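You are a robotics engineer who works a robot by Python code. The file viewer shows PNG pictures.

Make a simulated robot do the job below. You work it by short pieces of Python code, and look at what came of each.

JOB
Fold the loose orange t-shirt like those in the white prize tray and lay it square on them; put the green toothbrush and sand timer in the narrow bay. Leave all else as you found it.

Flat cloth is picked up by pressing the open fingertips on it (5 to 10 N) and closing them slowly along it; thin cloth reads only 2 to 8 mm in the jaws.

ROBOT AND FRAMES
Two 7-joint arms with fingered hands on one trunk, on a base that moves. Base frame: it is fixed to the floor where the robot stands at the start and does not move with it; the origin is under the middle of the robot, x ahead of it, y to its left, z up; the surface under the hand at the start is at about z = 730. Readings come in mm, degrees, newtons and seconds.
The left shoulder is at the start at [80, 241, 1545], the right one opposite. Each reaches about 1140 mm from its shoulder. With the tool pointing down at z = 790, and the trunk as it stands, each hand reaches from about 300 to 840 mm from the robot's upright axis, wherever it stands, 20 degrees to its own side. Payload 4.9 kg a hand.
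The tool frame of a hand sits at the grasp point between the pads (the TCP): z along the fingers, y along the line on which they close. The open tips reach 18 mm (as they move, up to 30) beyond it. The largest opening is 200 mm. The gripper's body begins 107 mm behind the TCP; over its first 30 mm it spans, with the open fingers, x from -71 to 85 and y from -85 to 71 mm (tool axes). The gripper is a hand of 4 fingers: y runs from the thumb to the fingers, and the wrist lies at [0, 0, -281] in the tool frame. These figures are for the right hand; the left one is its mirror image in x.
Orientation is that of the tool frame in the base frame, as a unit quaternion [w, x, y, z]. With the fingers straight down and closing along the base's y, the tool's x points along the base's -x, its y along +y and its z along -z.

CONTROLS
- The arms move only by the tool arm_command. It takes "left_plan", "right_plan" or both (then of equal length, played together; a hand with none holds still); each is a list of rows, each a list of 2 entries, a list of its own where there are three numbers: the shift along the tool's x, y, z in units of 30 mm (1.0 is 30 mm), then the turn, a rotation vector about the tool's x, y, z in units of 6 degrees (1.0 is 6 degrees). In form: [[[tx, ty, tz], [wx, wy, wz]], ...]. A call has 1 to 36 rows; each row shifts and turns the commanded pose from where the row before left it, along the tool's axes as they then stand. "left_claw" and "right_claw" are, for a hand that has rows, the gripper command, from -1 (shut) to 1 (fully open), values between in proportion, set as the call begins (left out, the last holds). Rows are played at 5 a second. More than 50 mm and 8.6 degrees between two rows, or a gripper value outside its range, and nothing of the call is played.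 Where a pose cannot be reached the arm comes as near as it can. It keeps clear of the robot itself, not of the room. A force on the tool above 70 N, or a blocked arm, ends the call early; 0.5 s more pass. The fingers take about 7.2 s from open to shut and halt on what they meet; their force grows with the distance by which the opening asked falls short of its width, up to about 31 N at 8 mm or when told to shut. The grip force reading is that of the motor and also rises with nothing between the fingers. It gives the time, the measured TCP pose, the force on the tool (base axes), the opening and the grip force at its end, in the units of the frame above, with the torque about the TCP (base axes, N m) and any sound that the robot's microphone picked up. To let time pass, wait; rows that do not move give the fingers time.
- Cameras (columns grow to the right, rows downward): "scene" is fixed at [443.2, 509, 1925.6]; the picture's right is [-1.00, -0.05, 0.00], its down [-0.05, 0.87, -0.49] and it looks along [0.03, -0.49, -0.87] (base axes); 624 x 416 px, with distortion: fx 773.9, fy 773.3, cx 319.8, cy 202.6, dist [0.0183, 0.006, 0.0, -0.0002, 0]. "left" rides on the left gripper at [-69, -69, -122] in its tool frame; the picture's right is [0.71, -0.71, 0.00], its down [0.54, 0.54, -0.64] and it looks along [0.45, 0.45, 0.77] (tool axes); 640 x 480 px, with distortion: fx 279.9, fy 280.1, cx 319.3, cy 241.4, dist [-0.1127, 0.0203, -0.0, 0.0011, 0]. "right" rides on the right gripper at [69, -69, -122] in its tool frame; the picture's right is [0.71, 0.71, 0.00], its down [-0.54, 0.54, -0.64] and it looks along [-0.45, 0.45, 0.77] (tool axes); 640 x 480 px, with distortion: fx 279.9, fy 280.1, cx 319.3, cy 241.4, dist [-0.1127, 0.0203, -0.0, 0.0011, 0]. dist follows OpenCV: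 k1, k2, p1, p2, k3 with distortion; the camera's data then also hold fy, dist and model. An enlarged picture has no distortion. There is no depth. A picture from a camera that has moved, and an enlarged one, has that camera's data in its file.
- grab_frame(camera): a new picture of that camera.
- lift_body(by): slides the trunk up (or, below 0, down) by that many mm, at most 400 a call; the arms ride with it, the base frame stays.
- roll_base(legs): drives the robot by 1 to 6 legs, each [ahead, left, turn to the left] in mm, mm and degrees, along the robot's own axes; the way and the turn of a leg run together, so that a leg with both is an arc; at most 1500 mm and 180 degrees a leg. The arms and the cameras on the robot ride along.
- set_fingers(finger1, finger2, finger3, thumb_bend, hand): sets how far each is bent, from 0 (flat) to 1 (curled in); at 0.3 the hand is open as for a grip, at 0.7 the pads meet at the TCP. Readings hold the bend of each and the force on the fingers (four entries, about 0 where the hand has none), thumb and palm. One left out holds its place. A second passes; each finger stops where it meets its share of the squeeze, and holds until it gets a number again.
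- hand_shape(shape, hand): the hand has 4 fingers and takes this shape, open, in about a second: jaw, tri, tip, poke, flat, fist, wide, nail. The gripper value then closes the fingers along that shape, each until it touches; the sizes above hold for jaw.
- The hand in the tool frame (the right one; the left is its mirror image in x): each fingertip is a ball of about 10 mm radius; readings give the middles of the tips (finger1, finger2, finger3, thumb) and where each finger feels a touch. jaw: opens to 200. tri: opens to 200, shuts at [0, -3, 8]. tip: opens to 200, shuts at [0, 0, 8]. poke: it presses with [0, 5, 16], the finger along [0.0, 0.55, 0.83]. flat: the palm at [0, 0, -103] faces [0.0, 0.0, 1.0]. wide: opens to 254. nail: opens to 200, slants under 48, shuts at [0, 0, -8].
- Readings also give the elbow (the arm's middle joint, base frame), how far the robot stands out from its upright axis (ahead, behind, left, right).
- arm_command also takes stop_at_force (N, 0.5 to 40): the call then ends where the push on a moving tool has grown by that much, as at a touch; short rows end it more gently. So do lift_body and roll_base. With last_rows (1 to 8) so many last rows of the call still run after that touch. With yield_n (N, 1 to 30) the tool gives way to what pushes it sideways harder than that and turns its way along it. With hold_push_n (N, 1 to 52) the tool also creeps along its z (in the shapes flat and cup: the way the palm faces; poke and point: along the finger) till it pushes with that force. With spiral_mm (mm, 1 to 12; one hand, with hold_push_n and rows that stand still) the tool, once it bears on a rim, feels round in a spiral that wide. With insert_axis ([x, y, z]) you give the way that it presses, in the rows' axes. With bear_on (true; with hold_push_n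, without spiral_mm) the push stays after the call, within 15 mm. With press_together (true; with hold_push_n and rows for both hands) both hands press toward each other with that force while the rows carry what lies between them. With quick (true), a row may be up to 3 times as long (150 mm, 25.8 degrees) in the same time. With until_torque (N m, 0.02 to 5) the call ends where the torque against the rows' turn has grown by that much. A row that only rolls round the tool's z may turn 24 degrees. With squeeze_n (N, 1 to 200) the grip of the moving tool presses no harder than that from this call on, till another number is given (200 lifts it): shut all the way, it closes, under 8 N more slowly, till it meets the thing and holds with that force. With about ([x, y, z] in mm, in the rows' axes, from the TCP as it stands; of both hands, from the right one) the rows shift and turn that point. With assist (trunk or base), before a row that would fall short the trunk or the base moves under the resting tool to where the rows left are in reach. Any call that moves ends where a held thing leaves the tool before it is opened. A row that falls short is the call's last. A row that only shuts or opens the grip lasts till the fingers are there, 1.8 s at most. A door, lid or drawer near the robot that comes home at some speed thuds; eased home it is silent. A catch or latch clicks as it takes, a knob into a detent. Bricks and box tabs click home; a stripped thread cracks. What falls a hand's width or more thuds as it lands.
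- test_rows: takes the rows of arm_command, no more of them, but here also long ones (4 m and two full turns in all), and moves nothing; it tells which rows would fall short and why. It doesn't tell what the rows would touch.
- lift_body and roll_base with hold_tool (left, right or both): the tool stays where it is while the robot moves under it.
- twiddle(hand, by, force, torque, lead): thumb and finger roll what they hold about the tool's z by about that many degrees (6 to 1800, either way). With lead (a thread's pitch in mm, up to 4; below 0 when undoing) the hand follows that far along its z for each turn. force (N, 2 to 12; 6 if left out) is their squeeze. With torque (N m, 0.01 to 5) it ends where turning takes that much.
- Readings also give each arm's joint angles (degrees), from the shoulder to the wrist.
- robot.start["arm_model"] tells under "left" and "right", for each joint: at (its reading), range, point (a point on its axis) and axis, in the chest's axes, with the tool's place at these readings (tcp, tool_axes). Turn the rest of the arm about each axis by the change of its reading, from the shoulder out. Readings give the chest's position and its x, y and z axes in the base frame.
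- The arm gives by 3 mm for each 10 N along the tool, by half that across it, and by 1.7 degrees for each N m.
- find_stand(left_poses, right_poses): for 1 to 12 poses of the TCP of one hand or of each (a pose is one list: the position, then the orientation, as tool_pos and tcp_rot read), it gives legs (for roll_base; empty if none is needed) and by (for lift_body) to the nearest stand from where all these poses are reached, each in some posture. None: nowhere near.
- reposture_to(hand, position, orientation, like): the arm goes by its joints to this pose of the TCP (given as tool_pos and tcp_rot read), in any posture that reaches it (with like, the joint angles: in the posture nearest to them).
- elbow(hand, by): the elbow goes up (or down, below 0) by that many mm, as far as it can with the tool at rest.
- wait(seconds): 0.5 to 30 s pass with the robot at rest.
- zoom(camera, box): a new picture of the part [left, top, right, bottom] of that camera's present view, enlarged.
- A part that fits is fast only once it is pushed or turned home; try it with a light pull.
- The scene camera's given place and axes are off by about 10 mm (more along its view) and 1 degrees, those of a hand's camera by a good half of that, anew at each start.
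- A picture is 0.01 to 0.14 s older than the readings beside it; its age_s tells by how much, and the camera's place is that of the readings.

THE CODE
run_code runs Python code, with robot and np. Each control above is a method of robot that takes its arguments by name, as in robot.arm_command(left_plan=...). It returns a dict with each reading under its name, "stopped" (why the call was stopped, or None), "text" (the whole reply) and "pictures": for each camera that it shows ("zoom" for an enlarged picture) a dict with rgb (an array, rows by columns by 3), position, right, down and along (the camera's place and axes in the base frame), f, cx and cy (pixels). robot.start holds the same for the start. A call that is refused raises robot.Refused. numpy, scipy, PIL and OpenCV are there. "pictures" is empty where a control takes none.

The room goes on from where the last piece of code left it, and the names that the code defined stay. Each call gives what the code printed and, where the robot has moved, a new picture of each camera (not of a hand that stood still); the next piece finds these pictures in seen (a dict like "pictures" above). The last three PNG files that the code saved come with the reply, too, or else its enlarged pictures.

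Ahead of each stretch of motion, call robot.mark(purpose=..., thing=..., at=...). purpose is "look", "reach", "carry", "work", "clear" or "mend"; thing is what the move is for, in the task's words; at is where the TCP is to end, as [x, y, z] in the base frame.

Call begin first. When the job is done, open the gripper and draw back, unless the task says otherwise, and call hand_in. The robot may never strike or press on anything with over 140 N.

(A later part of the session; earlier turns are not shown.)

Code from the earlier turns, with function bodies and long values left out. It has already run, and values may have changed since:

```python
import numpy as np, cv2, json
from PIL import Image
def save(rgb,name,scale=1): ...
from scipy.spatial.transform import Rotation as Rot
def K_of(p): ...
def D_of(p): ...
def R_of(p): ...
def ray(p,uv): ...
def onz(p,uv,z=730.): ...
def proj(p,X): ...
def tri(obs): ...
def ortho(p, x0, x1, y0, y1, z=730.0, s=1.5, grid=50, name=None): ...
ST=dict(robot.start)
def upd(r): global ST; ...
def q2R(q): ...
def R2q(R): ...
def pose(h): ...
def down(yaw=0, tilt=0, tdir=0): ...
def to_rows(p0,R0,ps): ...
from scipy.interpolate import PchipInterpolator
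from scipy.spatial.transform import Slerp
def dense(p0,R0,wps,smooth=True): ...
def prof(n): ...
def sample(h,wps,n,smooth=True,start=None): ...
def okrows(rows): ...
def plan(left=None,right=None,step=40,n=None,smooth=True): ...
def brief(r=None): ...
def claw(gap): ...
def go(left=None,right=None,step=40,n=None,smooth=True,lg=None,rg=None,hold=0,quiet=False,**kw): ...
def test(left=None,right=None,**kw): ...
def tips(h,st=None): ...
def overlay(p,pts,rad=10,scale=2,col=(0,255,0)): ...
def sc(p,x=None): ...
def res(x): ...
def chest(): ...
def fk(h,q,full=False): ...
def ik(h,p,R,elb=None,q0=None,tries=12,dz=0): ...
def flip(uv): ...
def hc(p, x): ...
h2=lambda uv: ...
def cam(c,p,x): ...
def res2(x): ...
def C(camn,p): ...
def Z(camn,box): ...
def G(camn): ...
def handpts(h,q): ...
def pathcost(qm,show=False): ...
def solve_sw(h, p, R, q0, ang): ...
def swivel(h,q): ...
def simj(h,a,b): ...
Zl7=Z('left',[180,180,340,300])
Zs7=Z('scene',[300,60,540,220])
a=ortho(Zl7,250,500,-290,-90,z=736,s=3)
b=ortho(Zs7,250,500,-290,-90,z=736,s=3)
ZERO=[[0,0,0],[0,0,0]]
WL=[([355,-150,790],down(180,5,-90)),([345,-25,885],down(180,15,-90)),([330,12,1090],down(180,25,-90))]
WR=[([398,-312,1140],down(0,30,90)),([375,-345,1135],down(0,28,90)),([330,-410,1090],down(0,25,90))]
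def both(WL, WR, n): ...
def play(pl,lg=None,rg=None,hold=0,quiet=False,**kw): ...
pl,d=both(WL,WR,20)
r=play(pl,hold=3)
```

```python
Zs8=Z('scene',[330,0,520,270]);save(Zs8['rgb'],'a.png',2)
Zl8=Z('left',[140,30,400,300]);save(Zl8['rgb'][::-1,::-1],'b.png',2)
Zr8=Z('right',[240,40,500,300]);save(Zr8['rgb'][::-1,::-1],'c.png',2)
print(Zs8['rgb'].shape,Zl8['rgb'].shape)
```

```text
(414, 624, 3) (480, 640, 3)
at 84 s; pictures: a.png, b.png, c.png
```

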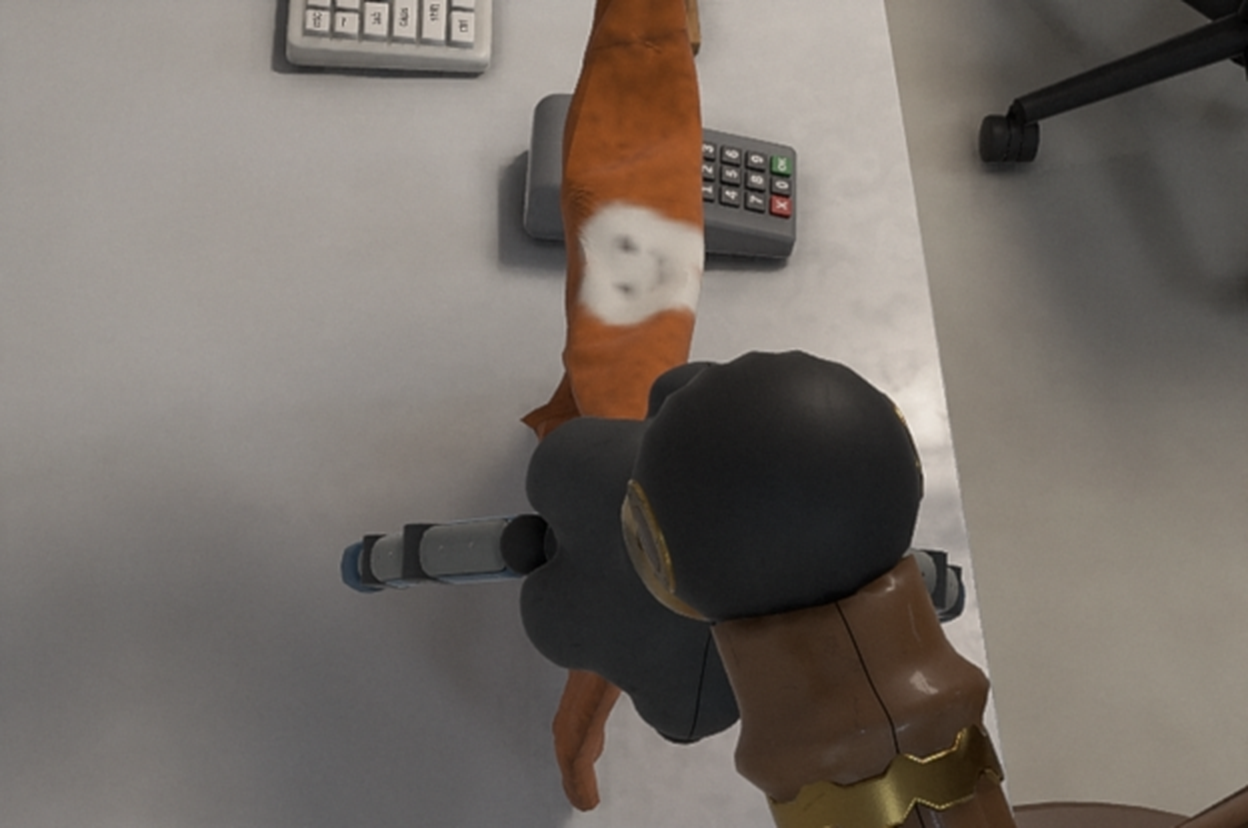

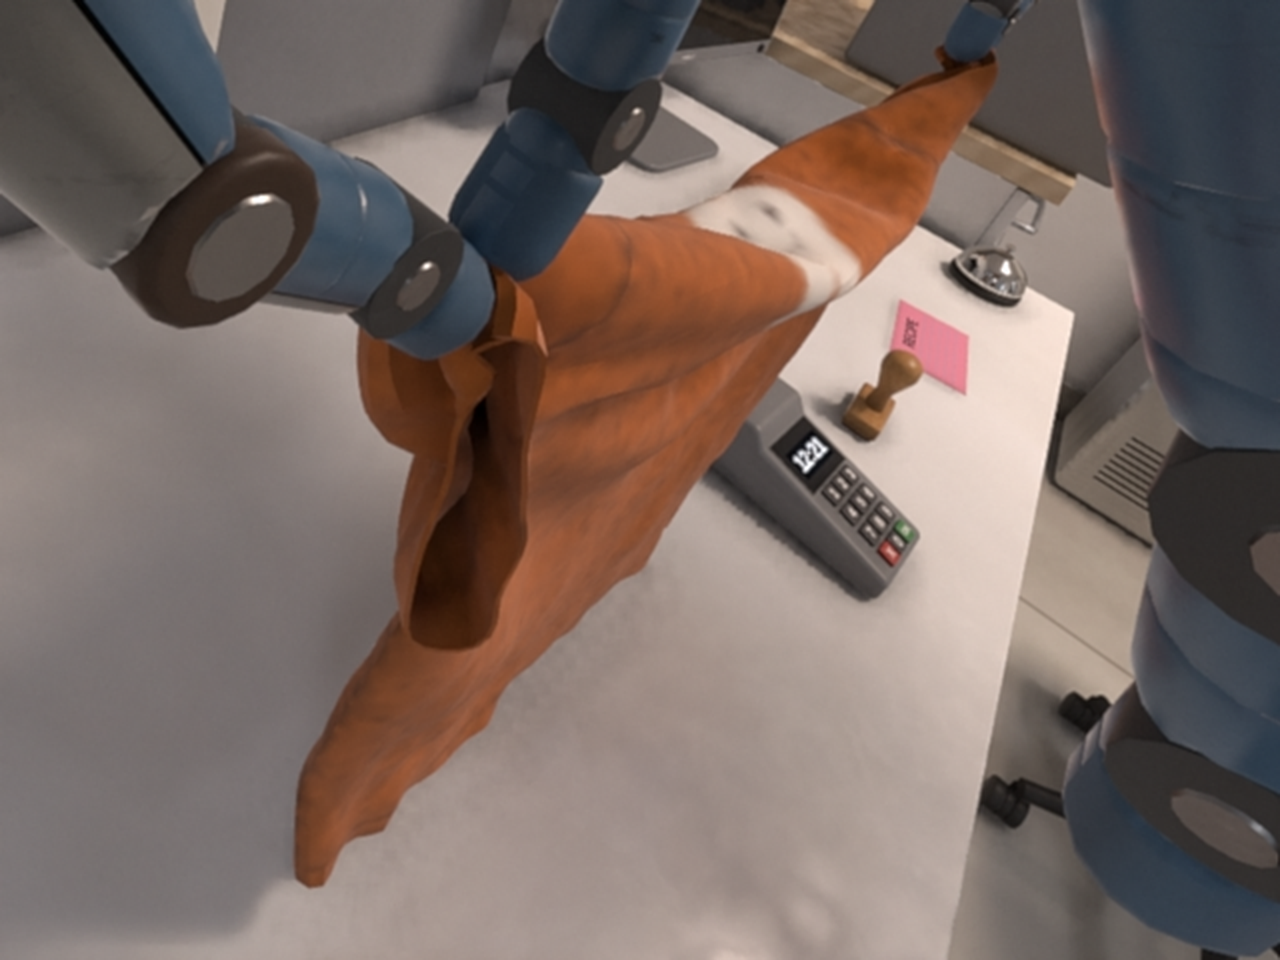

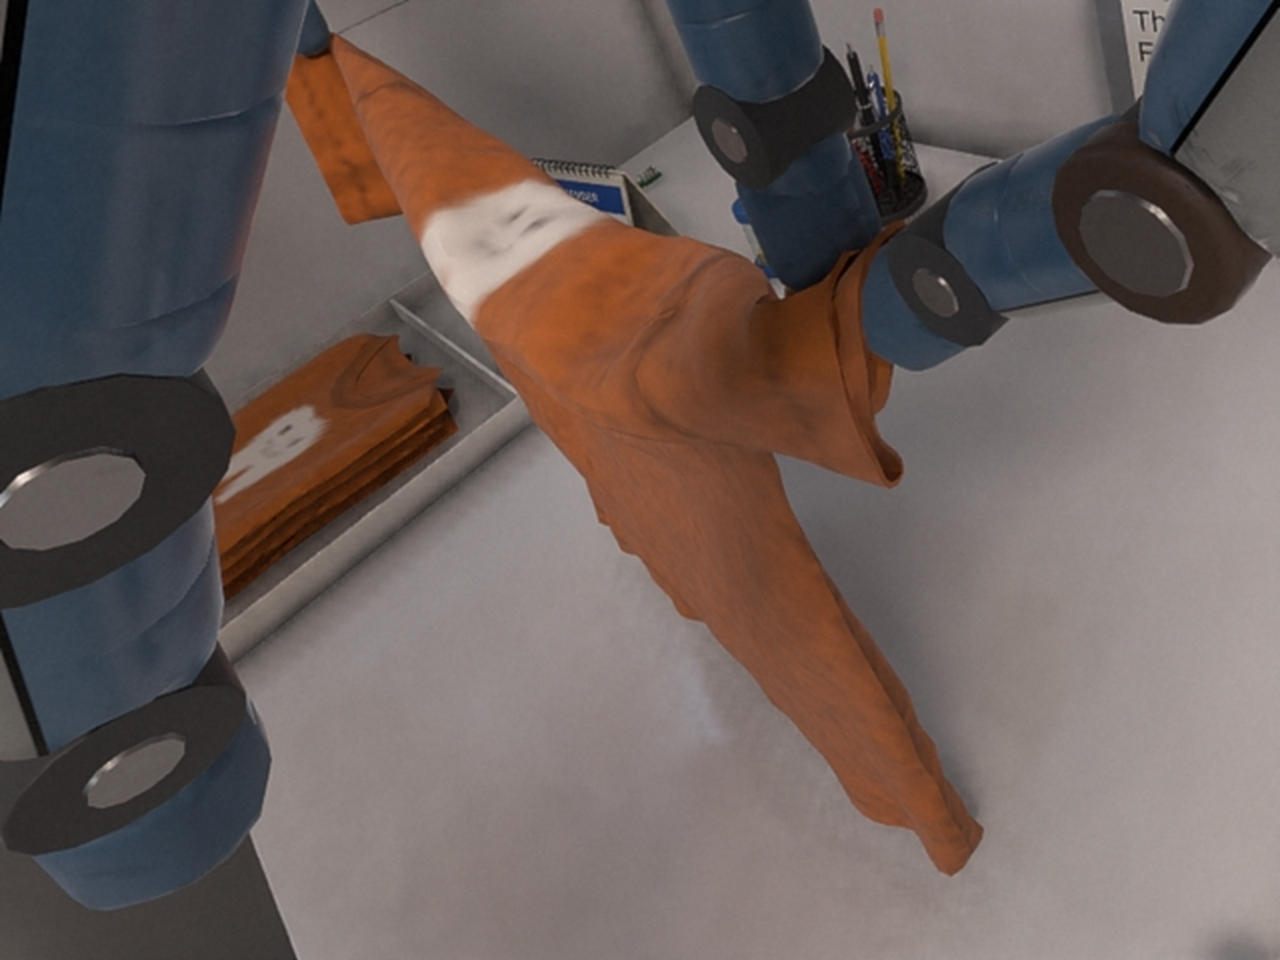

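```python
yl,yr=57,-369
WL=[([600,yl,1105],down(180,25,-90))];WR=[([600,yr,1105],down(0,25,90))]
pl1,d=both(WL,WR,13);print(d.round());print(robot.test_rows(**pl1)['text'])
robot.mark(purpose='work',thing='loose orange t-shirt (lay it out face down)',at=[268,57,758])
r=play(pl1,quiet=True)
if not r['stopped']:
    WL=[([545,yl,1045],down(180,23,-90)),([400,yl,885],down(180,15,-90)),([305,yl,790],down(180,10,-90)),([268,yl,759],down(180,8,-90))]
    WR=[([545,yr,1045],down(0,23,90)),([400,yr,885],down(0,15,90)),([305,yr,790],down(0,10,90)),([268,yr,759],down(0,8,90))]
    pl2,d=both(WL,WR,24);t=robot.test_rows(**pl2)['text'];print(t)
    if 'every row' in t: r=play(pl2)
```

```text
[421. 422. 422. 422. 423. 423. 424. 424. 425. 425. 426. 426. 426.]
every row is in reach
left fingertips at the last pose, as now bent (base frame): [[484.0, 55.0, 1100.0], [600.0, 43.0, 1103.0], [716.0, 54.0, 1099.0], [600.0, 59.0, 1095.0]]
right fingertips at the last pose, as now bent (base frame): [[485.0, -366.0, 1098.0], [599.0, -359.0, 1097.0], [715.0, -366.0, 1098.0], [600.0, -376.0, 1089.0]]
every row is in reach
left fingertips at the last pose, as now bent (base frame): [[151.0, 56.0, 752.0], [267.0, 44.0, 752.0], [383.0, 56.0, 751.0], [267.0, 62.0, 749.0]]
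right fingertips at the last pose, as now bent (base frame): [[154.0, -369.0, 751.0], [268.0, -361.0, 748.0], [385.0, -369.0, 751.0], [269.0, -380.0, 746.0]]
left p [266.9  57.4 758.4] z [ 0.   -0.14 -0.99] y [ 0.   -0.99  0.14] F [0.7, 0.3, 0.1] gap 0.0 grip 31.0 J [69.0, 34.3, -132.5, 101.5, 28.9, -70.7, -27.5] elb [71.0, 444.0, 1160.0]
right p [ 268.8 -369.1  758.7] z [ 0.    0.14 -0.99] y [0.   0.99 0.14] F [0.5, 0.7, 0.8] gap 0.0 grip 14.2 J [97.3, 51.7, -134.6, 100.5, 45.8, -60.3, -61.5] elb [-52.0, -575.0, 1245.0]
t 92.8 stopped None chest [-115.6, -1.7, 1544.8]
  > left joints allow a turn about the tool's z of: [190.0, -220.0]
  > right joints allow a turn about the tool's z of: [240.0, -130.0]
at 93 s; pictures: scene, right, left
```

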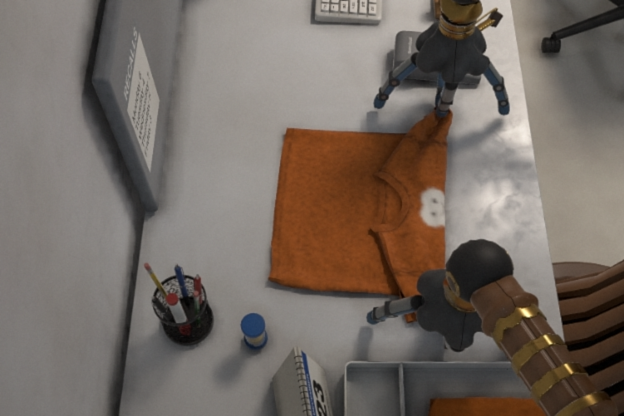

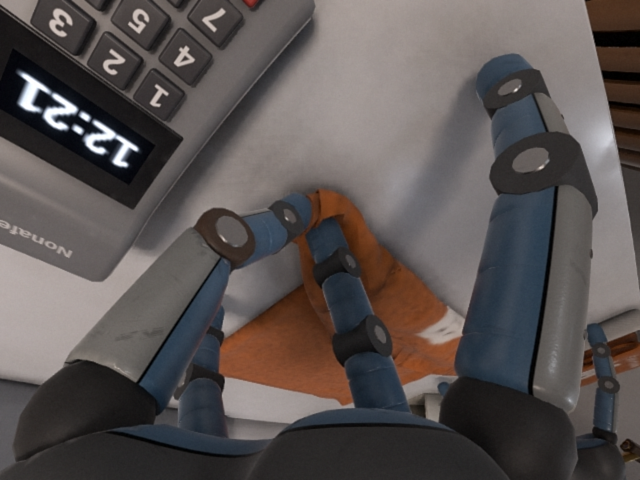

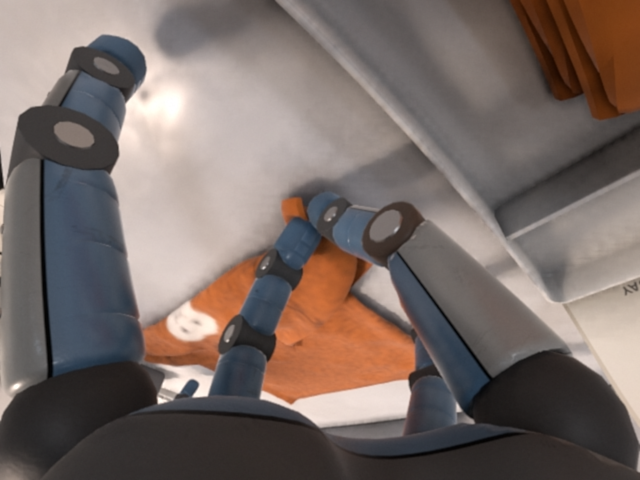

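```python
Zs9=Z('scene',[250,90,490,340]);save(Zs9['rgb'],'a.png',2)
ortho(Zs9,200,620,-420,110,z=738,s=2.4,name='b.png')
Zs9b=Z('scene',[355,110,475,290]);
Zs9c=Z('scene',[350,160,460,250]);save(Zs9c['rgb'],'c.png',2)
```

```text
at 93 s; pictures: a.png, b.png, c.png
```

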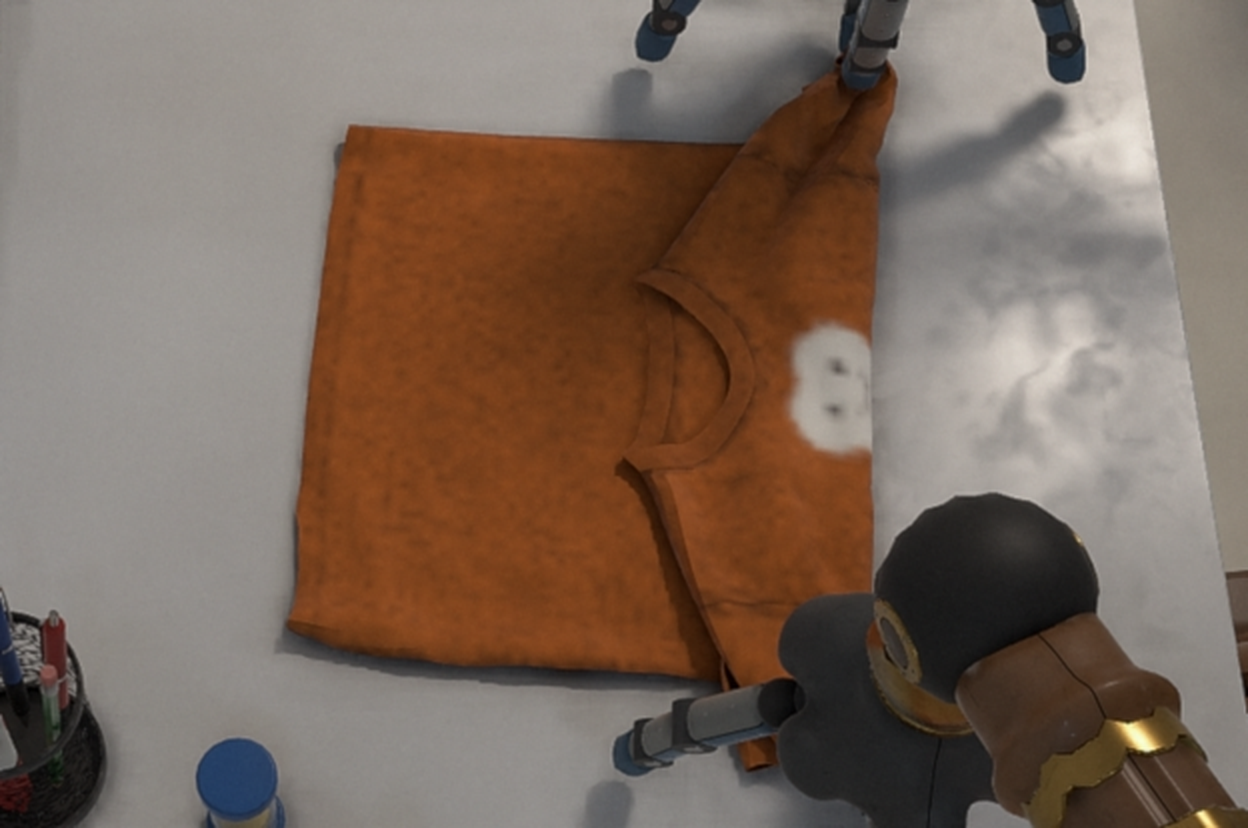

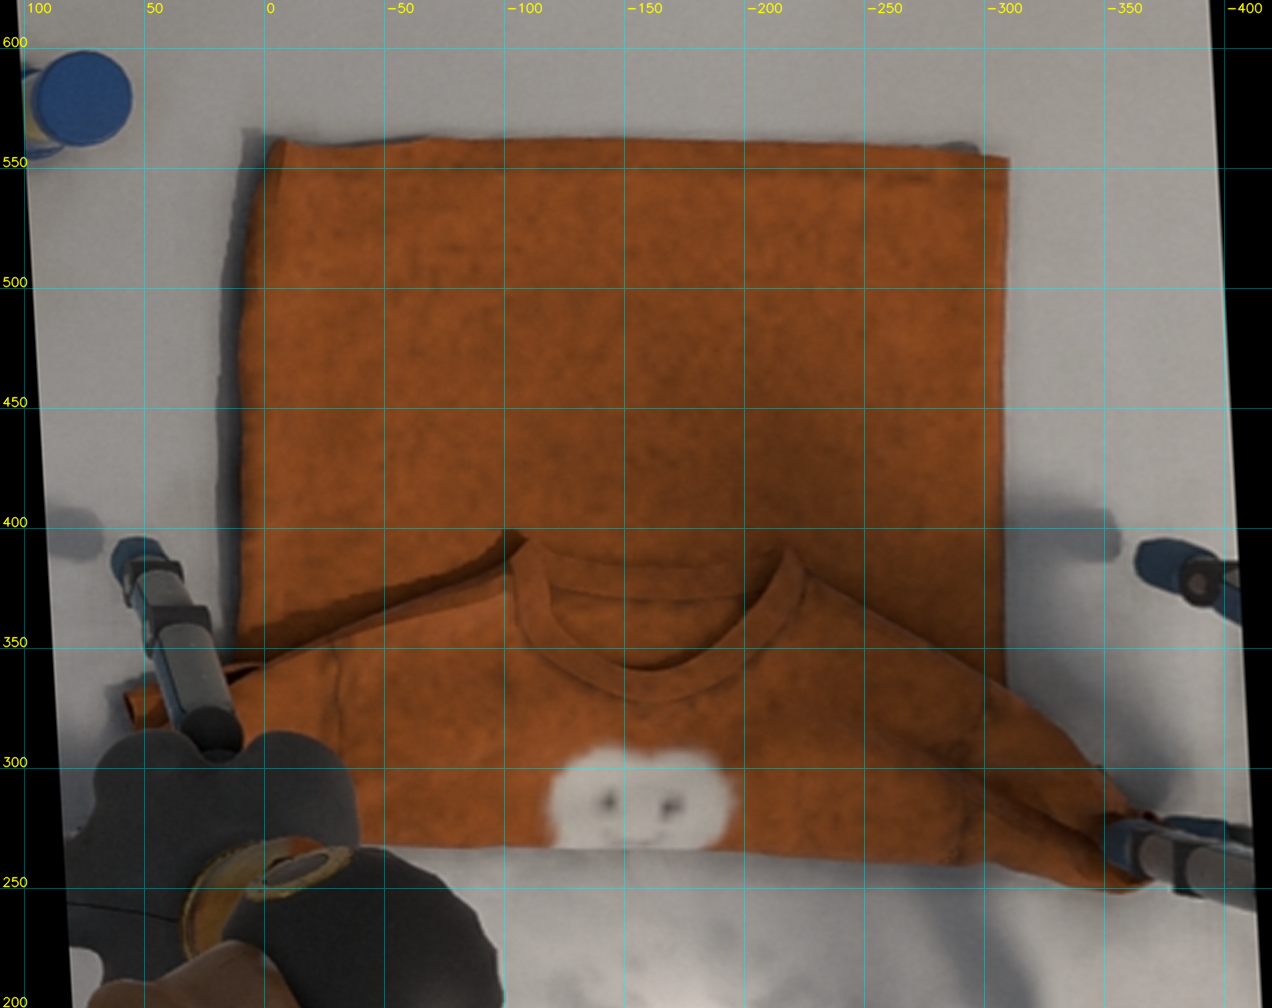

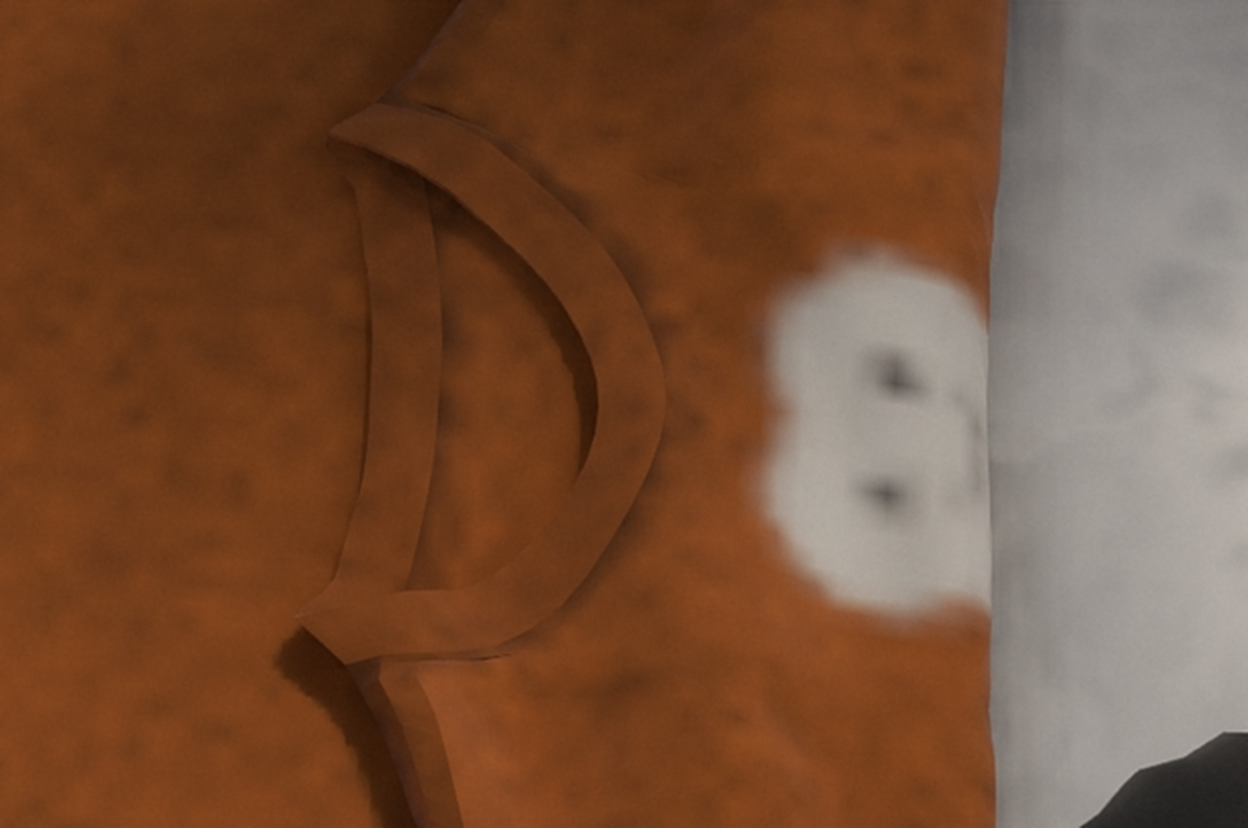

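```python
Zl9=Z('left',[230,270,390,390]);save(Zl9['rgb'][::-1,::-1],'a.png',2)
Zr9=Z('right',[290,280,480,420]);save(Zr9['rgb'][::-1,::-1],'b.png',2)
for nm,uv in[('neckL',(298,617)),('neckR',(329,133))]:
    for z in(740,750,760,770):
        X=onz(Zs9c,h2(uv),z)[0]
        print(nm,X.round(),(np.array([1280,960])-(proj(Zl9,X)[0]+.5)*2).round(),(np.array([1280,960])-(proj(Zr9,X)[0]+.5)*2).round())
```

```text
neckL [ 396. -111.  740.] [741. 334.] [684. 418.]
neckL [ 396. -106.  750.] [727. 272.] [660. 365.]
neckL [ 397. -100.  760.] [712. 207.] [635. 310.]
neckL [397. -95. 770.] [696. 137.] [610. 254.]
neckR [ 393. -217.  740.] [1148.  201.] [1006.  536.]
neckR [ 393. -211.  750.] [1144.  146.] [978. 473.]
neckR [ 393. -204.  760.] [1140.   89.] [949. 408.]
neckR [ 394. -198.  770.] [1135.   28.] [919. 341.]
at 93 s; pictures: a.png, b.png
```

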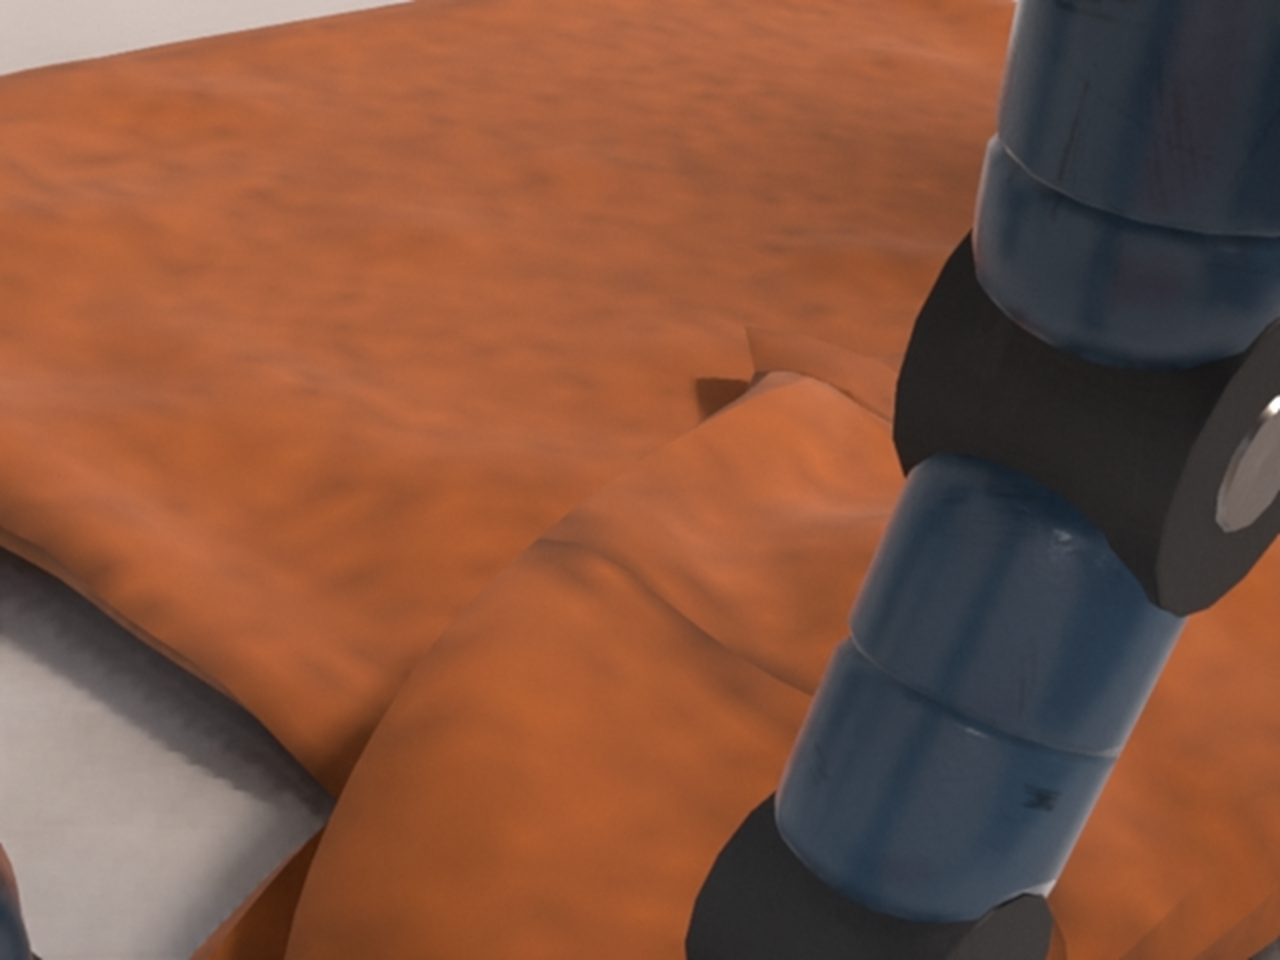

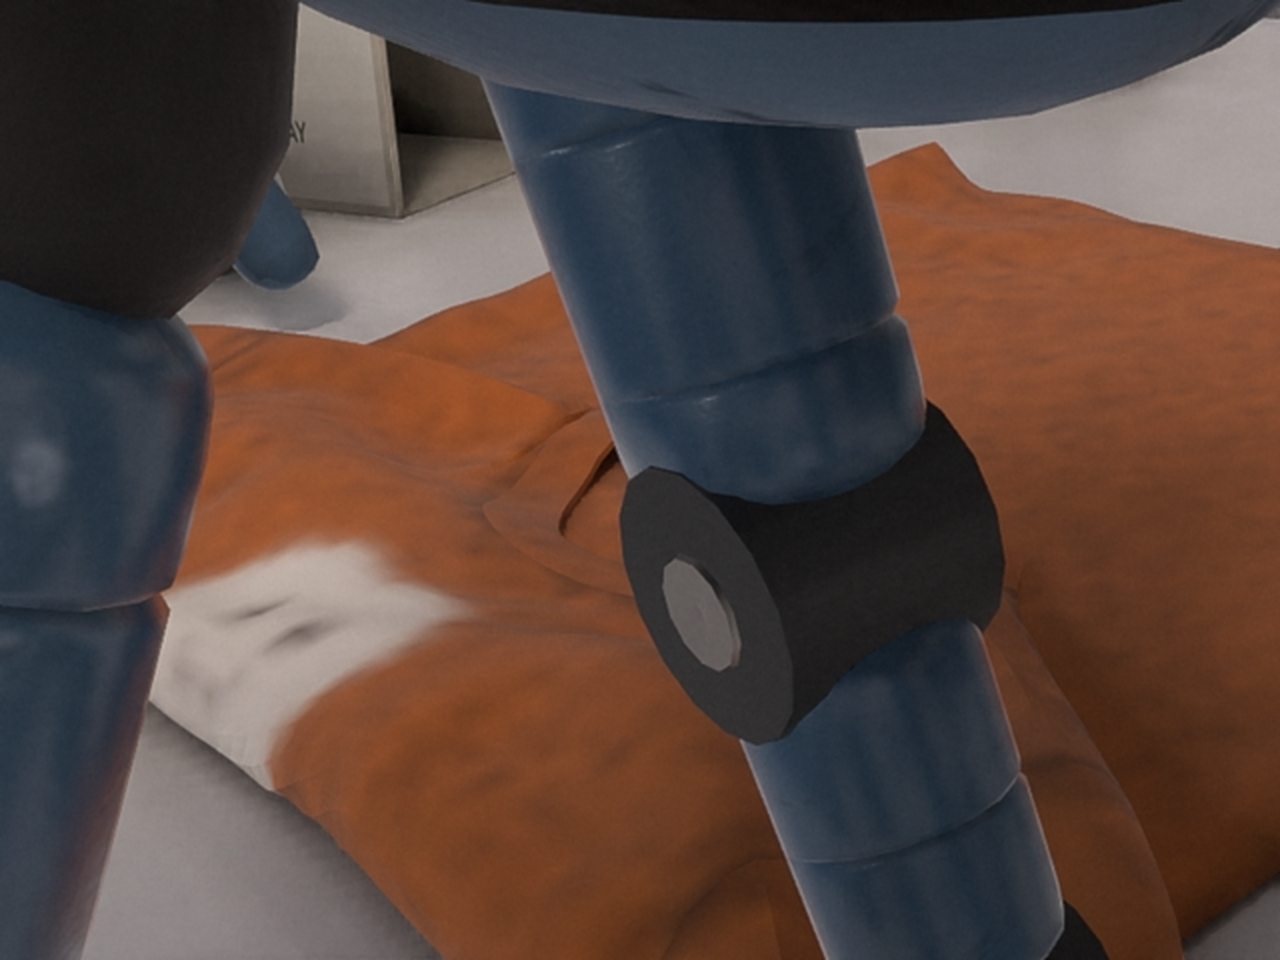

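```python
for W in ([([362,-88,755],down(110))],[([362,-88,755],down(110)),([265,-88,850],down(110)),([150,-88,760],down(110,15,0))]):
    test(left=W)
robot.mark(purpose='clear',thing='loose orange t-shirt (left sleeve)',at=[270,55,790])
r=go(left=[([268,57,760],down(180,8,-90))],n=1,hold=6,lg=34,quiet=True)
robot.mark(purpose='reach',thing='loose orange t-shirt (collar flap)',at=[362,-88,800])
r=go(left=[([272,52,815],down(175,6,-90)),([345,-65,825],down(120)),([362,-88,800],down(110))],step=36)
Zl10=Z('left',[200,90,440,270]);save(Zl10['rgb'][::-1,::-1],'a.png',2)
```

```text
13 rows: every row is in reach
left fingertips at the last pose, as now bent (base frame): [[323.0, 21.0, 749.0], [351.0, -92.0, 747.0], [401.0, -198.0, 748.0], [368.0, -86.0, 746.0]]
21 rows: every row is in reach
left fingertips at the last pose, as now bent (base frame): [[114.0, 21.0, 744.0], [141.0, -92.0, 749.0], [190.0, -197.0, 763.0], [158.0, -86.0, 753.0]]
left p [361.3 -88.6 799.4] z [-0.  0. -1.] y [-0.94 -0.34  0.  ] F [-0.8, 0.9, -1.2] gap 33.0 grip 0.1 J [17.6, 43.3, -104.7, 84.4, 43.0, -76.1, -80.9] elb [258.0, 293.0, 1212.0]
right p [ 268.7 -369.1  758.9] z [ 0.    0.14 -0.99] y [0.   0.99 0.14] F [-1.5, -1.1, 1.3] gap 0.0 grip 13.4 J [97.4, 51.8, -134.7, 100.8, 45.6, -60.5, -61.3] elb [-53.0, -575.0, 1245.0]
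t 98.0 stopped None chest [-114.8, -2.9, 1544.1]
  > left joints allow a turn about the tool's z of: [110.0, -280.0]
at 98 s; pictures: scene, left, a.png
```

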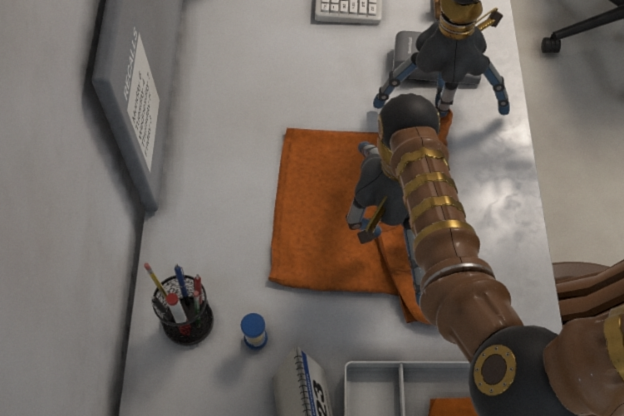

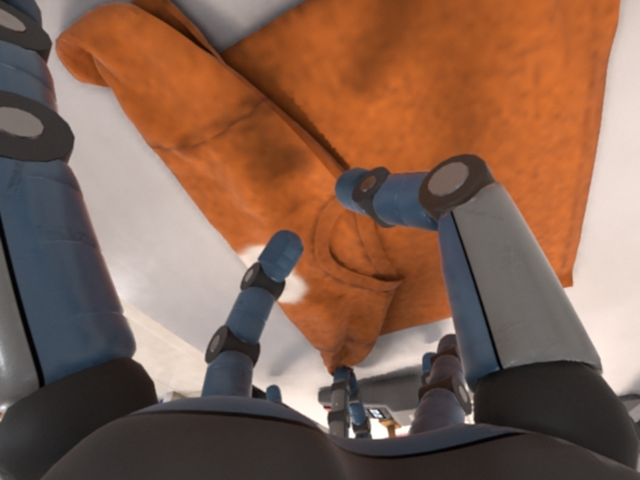

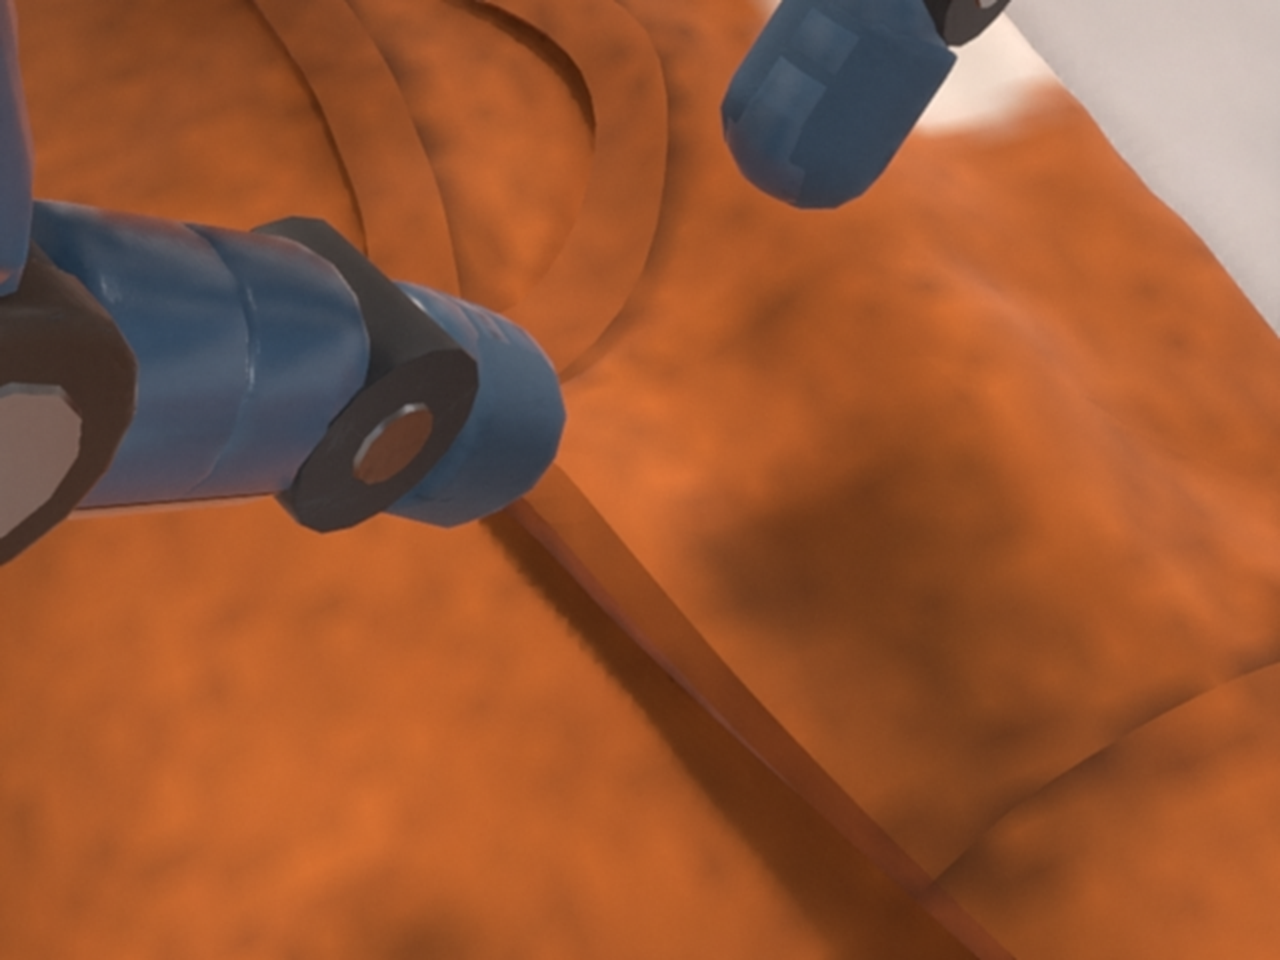

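```python
X,e=tri([(Zs9,h2((701,606))),(Zl10,flip((925,893)))]);print(X.round(1),e)
for uv in[(510,512),(640,648),(760,760),(925,905)]:
    print([onz(Zl10,flip(uv),z)[0].round() for z in(738,744,750)])
for uv in[(645,476),(665,530),(685,575),(701,606)]:
    print('s',[onz(Zs9,h2(uv),z)[0].round() for z in(738,744,750)])
L10=G('left')
ortho(Zl10,300,440,-170,10,z=742,s=6,grid=10,name='a.png')
print(ST['left_fingertips'])
```

```text
[355.  -27.2 739. ] [0.8700903877099911, 0.8700903877101103]
[array([381., -92., 738.]), array([382., -89., 744.]), array([383., -86., 750.])]
[array([373., -67., 738.]), array([374., -65., 744.]), array([375., -63., 750.])]
[array([366., -48., 738.]), array([367., -47., 744.]), array([368., -46., 750.])]
[array([356., -26., 738.]), array([358., -25., 744.]), array([359., -25., 750.])]
s [array([ 384., -100.,  738.]), array([384., -97., 744.]), array([385., -94., 750.])]
s [array([373., -70., 738.]), array([373., -67., 744.]), array([374., -64., 750.])]
s [array([362., -45., 738.]), array([363., -42., 744.]), array([363., -39., 750.])]
s [array([354., -28., 738.]), array([355., -26., 744.]), array([355., -23., 750.])]
[[-146.1, -0.5, -13.1], [0.0, 27.1, 7.6], [146.4, -0.8, -12.8], [-0.9, -27.3, 7.7]]
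at 98 s; pictures: a.png
```

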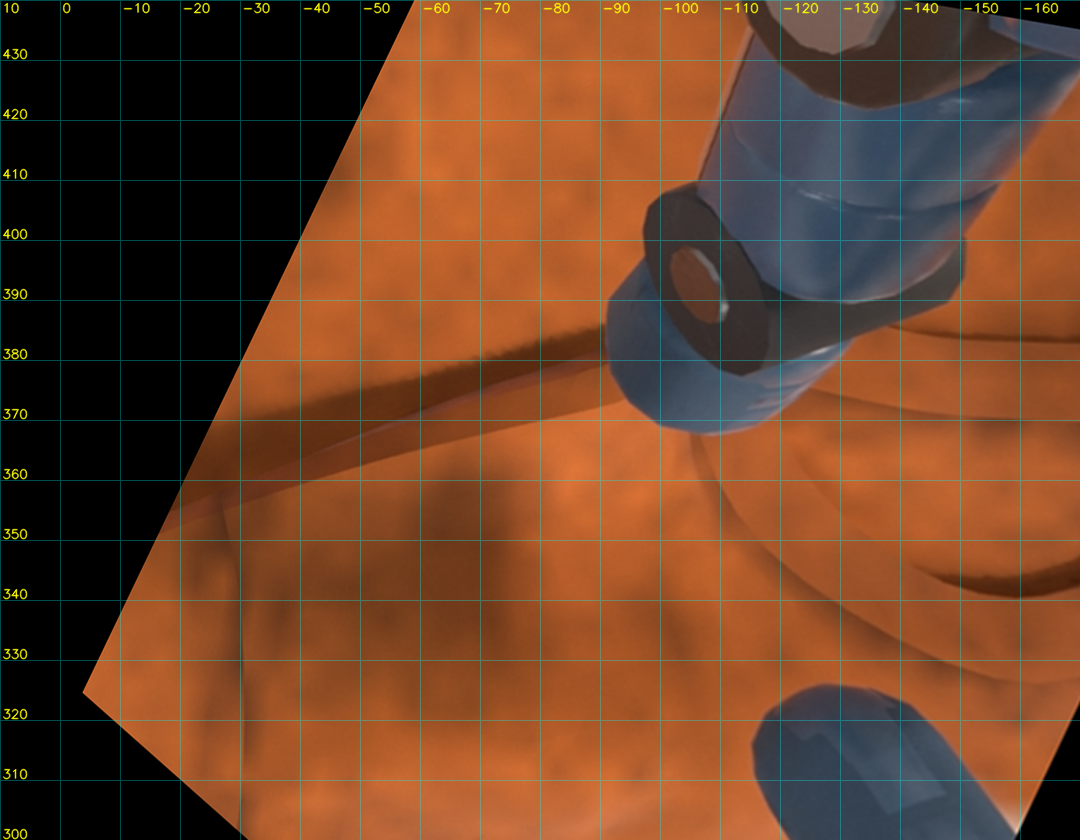

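```python
robot.mark(purpose='reach',thing='loose orange t-shirt (collar flap)',at=[347,-76,754])
r=go(left=[([362,-70,753.5],down(110))],step=14);print(ST['left_finger forces'])
save(Z('left',[230,150,410,285])['rgb'][::-1,::-1],'a.png',2)
p=pose('left')[0];nrm=np.array([.94,.34,0])
rows=to_rows(*pose('left'),[(p-nrm*15*(i+1)/6,pose('left')[1]) for i in range(6)])
r=upd(robot.arm_command(left_plan=rows+[ZERO]*3,left_claw=-1));brief(r);print(ST['left_finger forces'],ST['left_fingertips'])
save(Z('left',[200,130,440,310])['rgb'][::-1,::-1],'b.png',2)
```

```text
left p [361.6 -70.3 753.8] z [-0.  0. -1.] y [-0.94 -0.34  0.  ] F [-0.8, -0.5, 2.4] gap 33.3 grip 0.1 J [18.6, 41.1, -106.4, 79.0, 41.8, -71.0, -83.8] elb [244.0, 294.0, 1200.0]
right p [ 268.7 -369.2  758.9] z [ 0.    0.14 -0.99] y [0.   0.99 0.14] F [-1.4, -1.0, 1.2] gap 0.0 grip 13.8 J [97.4, 51.8, -134.7, 100.7, 45.7, -60.4, -61.3] elb [-53.0, -575.0, 1245.0]
t 99.6 stopped None chest [-115.0, -2.8, 1544.2]
  > left joints allow a turn about the tool's z of: [110.0, -290.0]
[0.0, 0.0, 0.0, 0.1, 0.1, 0.1]
left p [348.2 -74.8 755.2] z [-0.  0. -1.] y [-0.94 -0.34 -0.  ] F [1.3, 0.9, 2.7] gap 0.0 grip 30.6 J [18.8, 40.5, -107.1, 80.5, 40.7, -71.8, -82.2] elb [240.0, 294.0, 1197.0]
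right p [ 268.7 -369.1  758.9] z [ 0.    0.14 -0.99] y [0.   0.99 0.14] F [-1.3, -1.1, 1.3] gap 0.0 grip 14.0 J [97.4, 51.8, -134.7, 100.7, 45.7, -60.4, -61.3] elb [-53.0, -575.0, 1245.0]
t 102.2 stopped None chest [-115.0, -2.7, 1544.1]
  > left joints allow a turn about the tool's z of: [110.0, -290.0]
[0.1, 0.1, 0.1, 0.0, 0.0, 0.1] [[-129.2, -0.1, -0.6], [0.3, 11.2, 10.7], [128.7, -0.7, -1.3], [-0.3, -6.5, 10.9]]
at 102 s; pictures: scene, left, a.png, b.png
```

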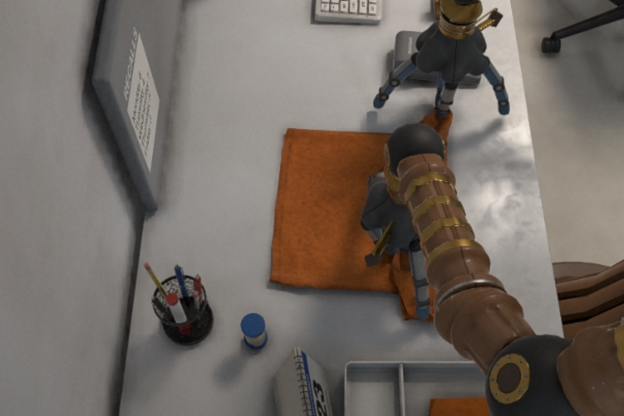

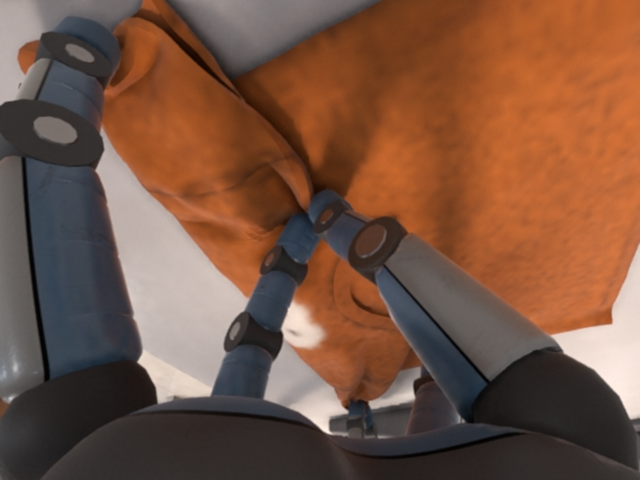

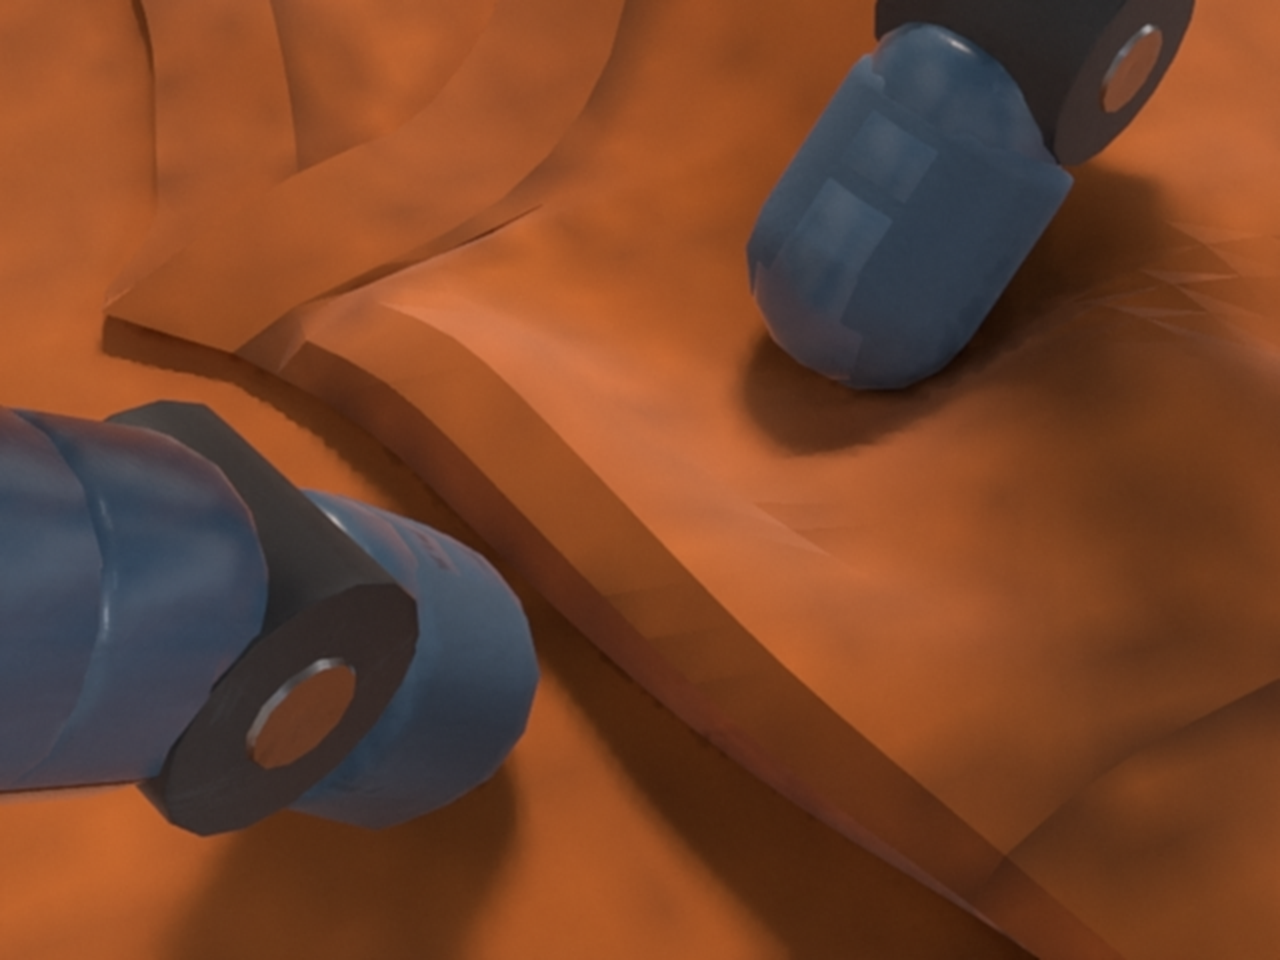

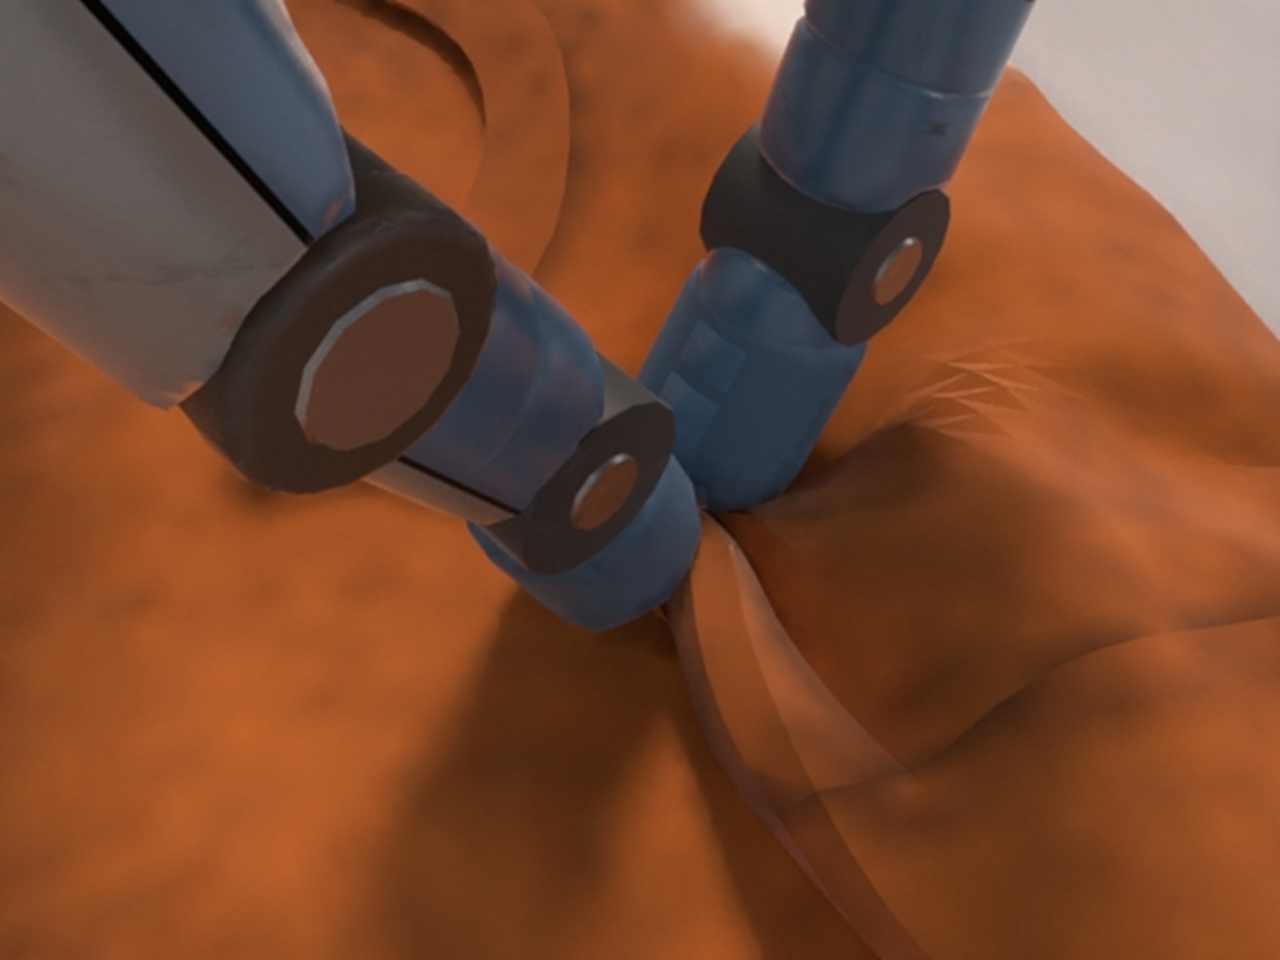

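```python
robot.mark(purpose='work',thing='loose orange t-shirt (turn the collar flap open)',at=[153,-75,757])
r=go(left=[([340,-75,785],down(110)),([305,-75,828],down(108))],step=22)
```

```text
left p [304.2 -75.2 825.8] z [ 0.01  0.   -1.  ] y [-0.95 -0.31 -0.01] F [0.9, -0.7, -0.2] gap 0.0 grip 30.7 J [24.3, 42.4, -110.8, 96.3, 39.1, -81.0, -76.1] elb [242.0, 325.0, 1204.0]
right p [ 268.8 -369.3  758.8] z [ 0.    0.14 -0.99] y [0.   0.99 0.14] F [-1.0, -1.0, 1.5] gap 0.0 grip 14.0 J [97.4, 51.8, -134.7, 100.7, 45.7, -60.4, -61.3] elb [-53.0, -575.0, 1245.0]
t 104.4 stopped None chest [-115.0, -2.8, 1544.1]
  > left joints allow a turn about the tool's z of: [130.0, -290.0]
at 104 s; pictures: scene, left
```

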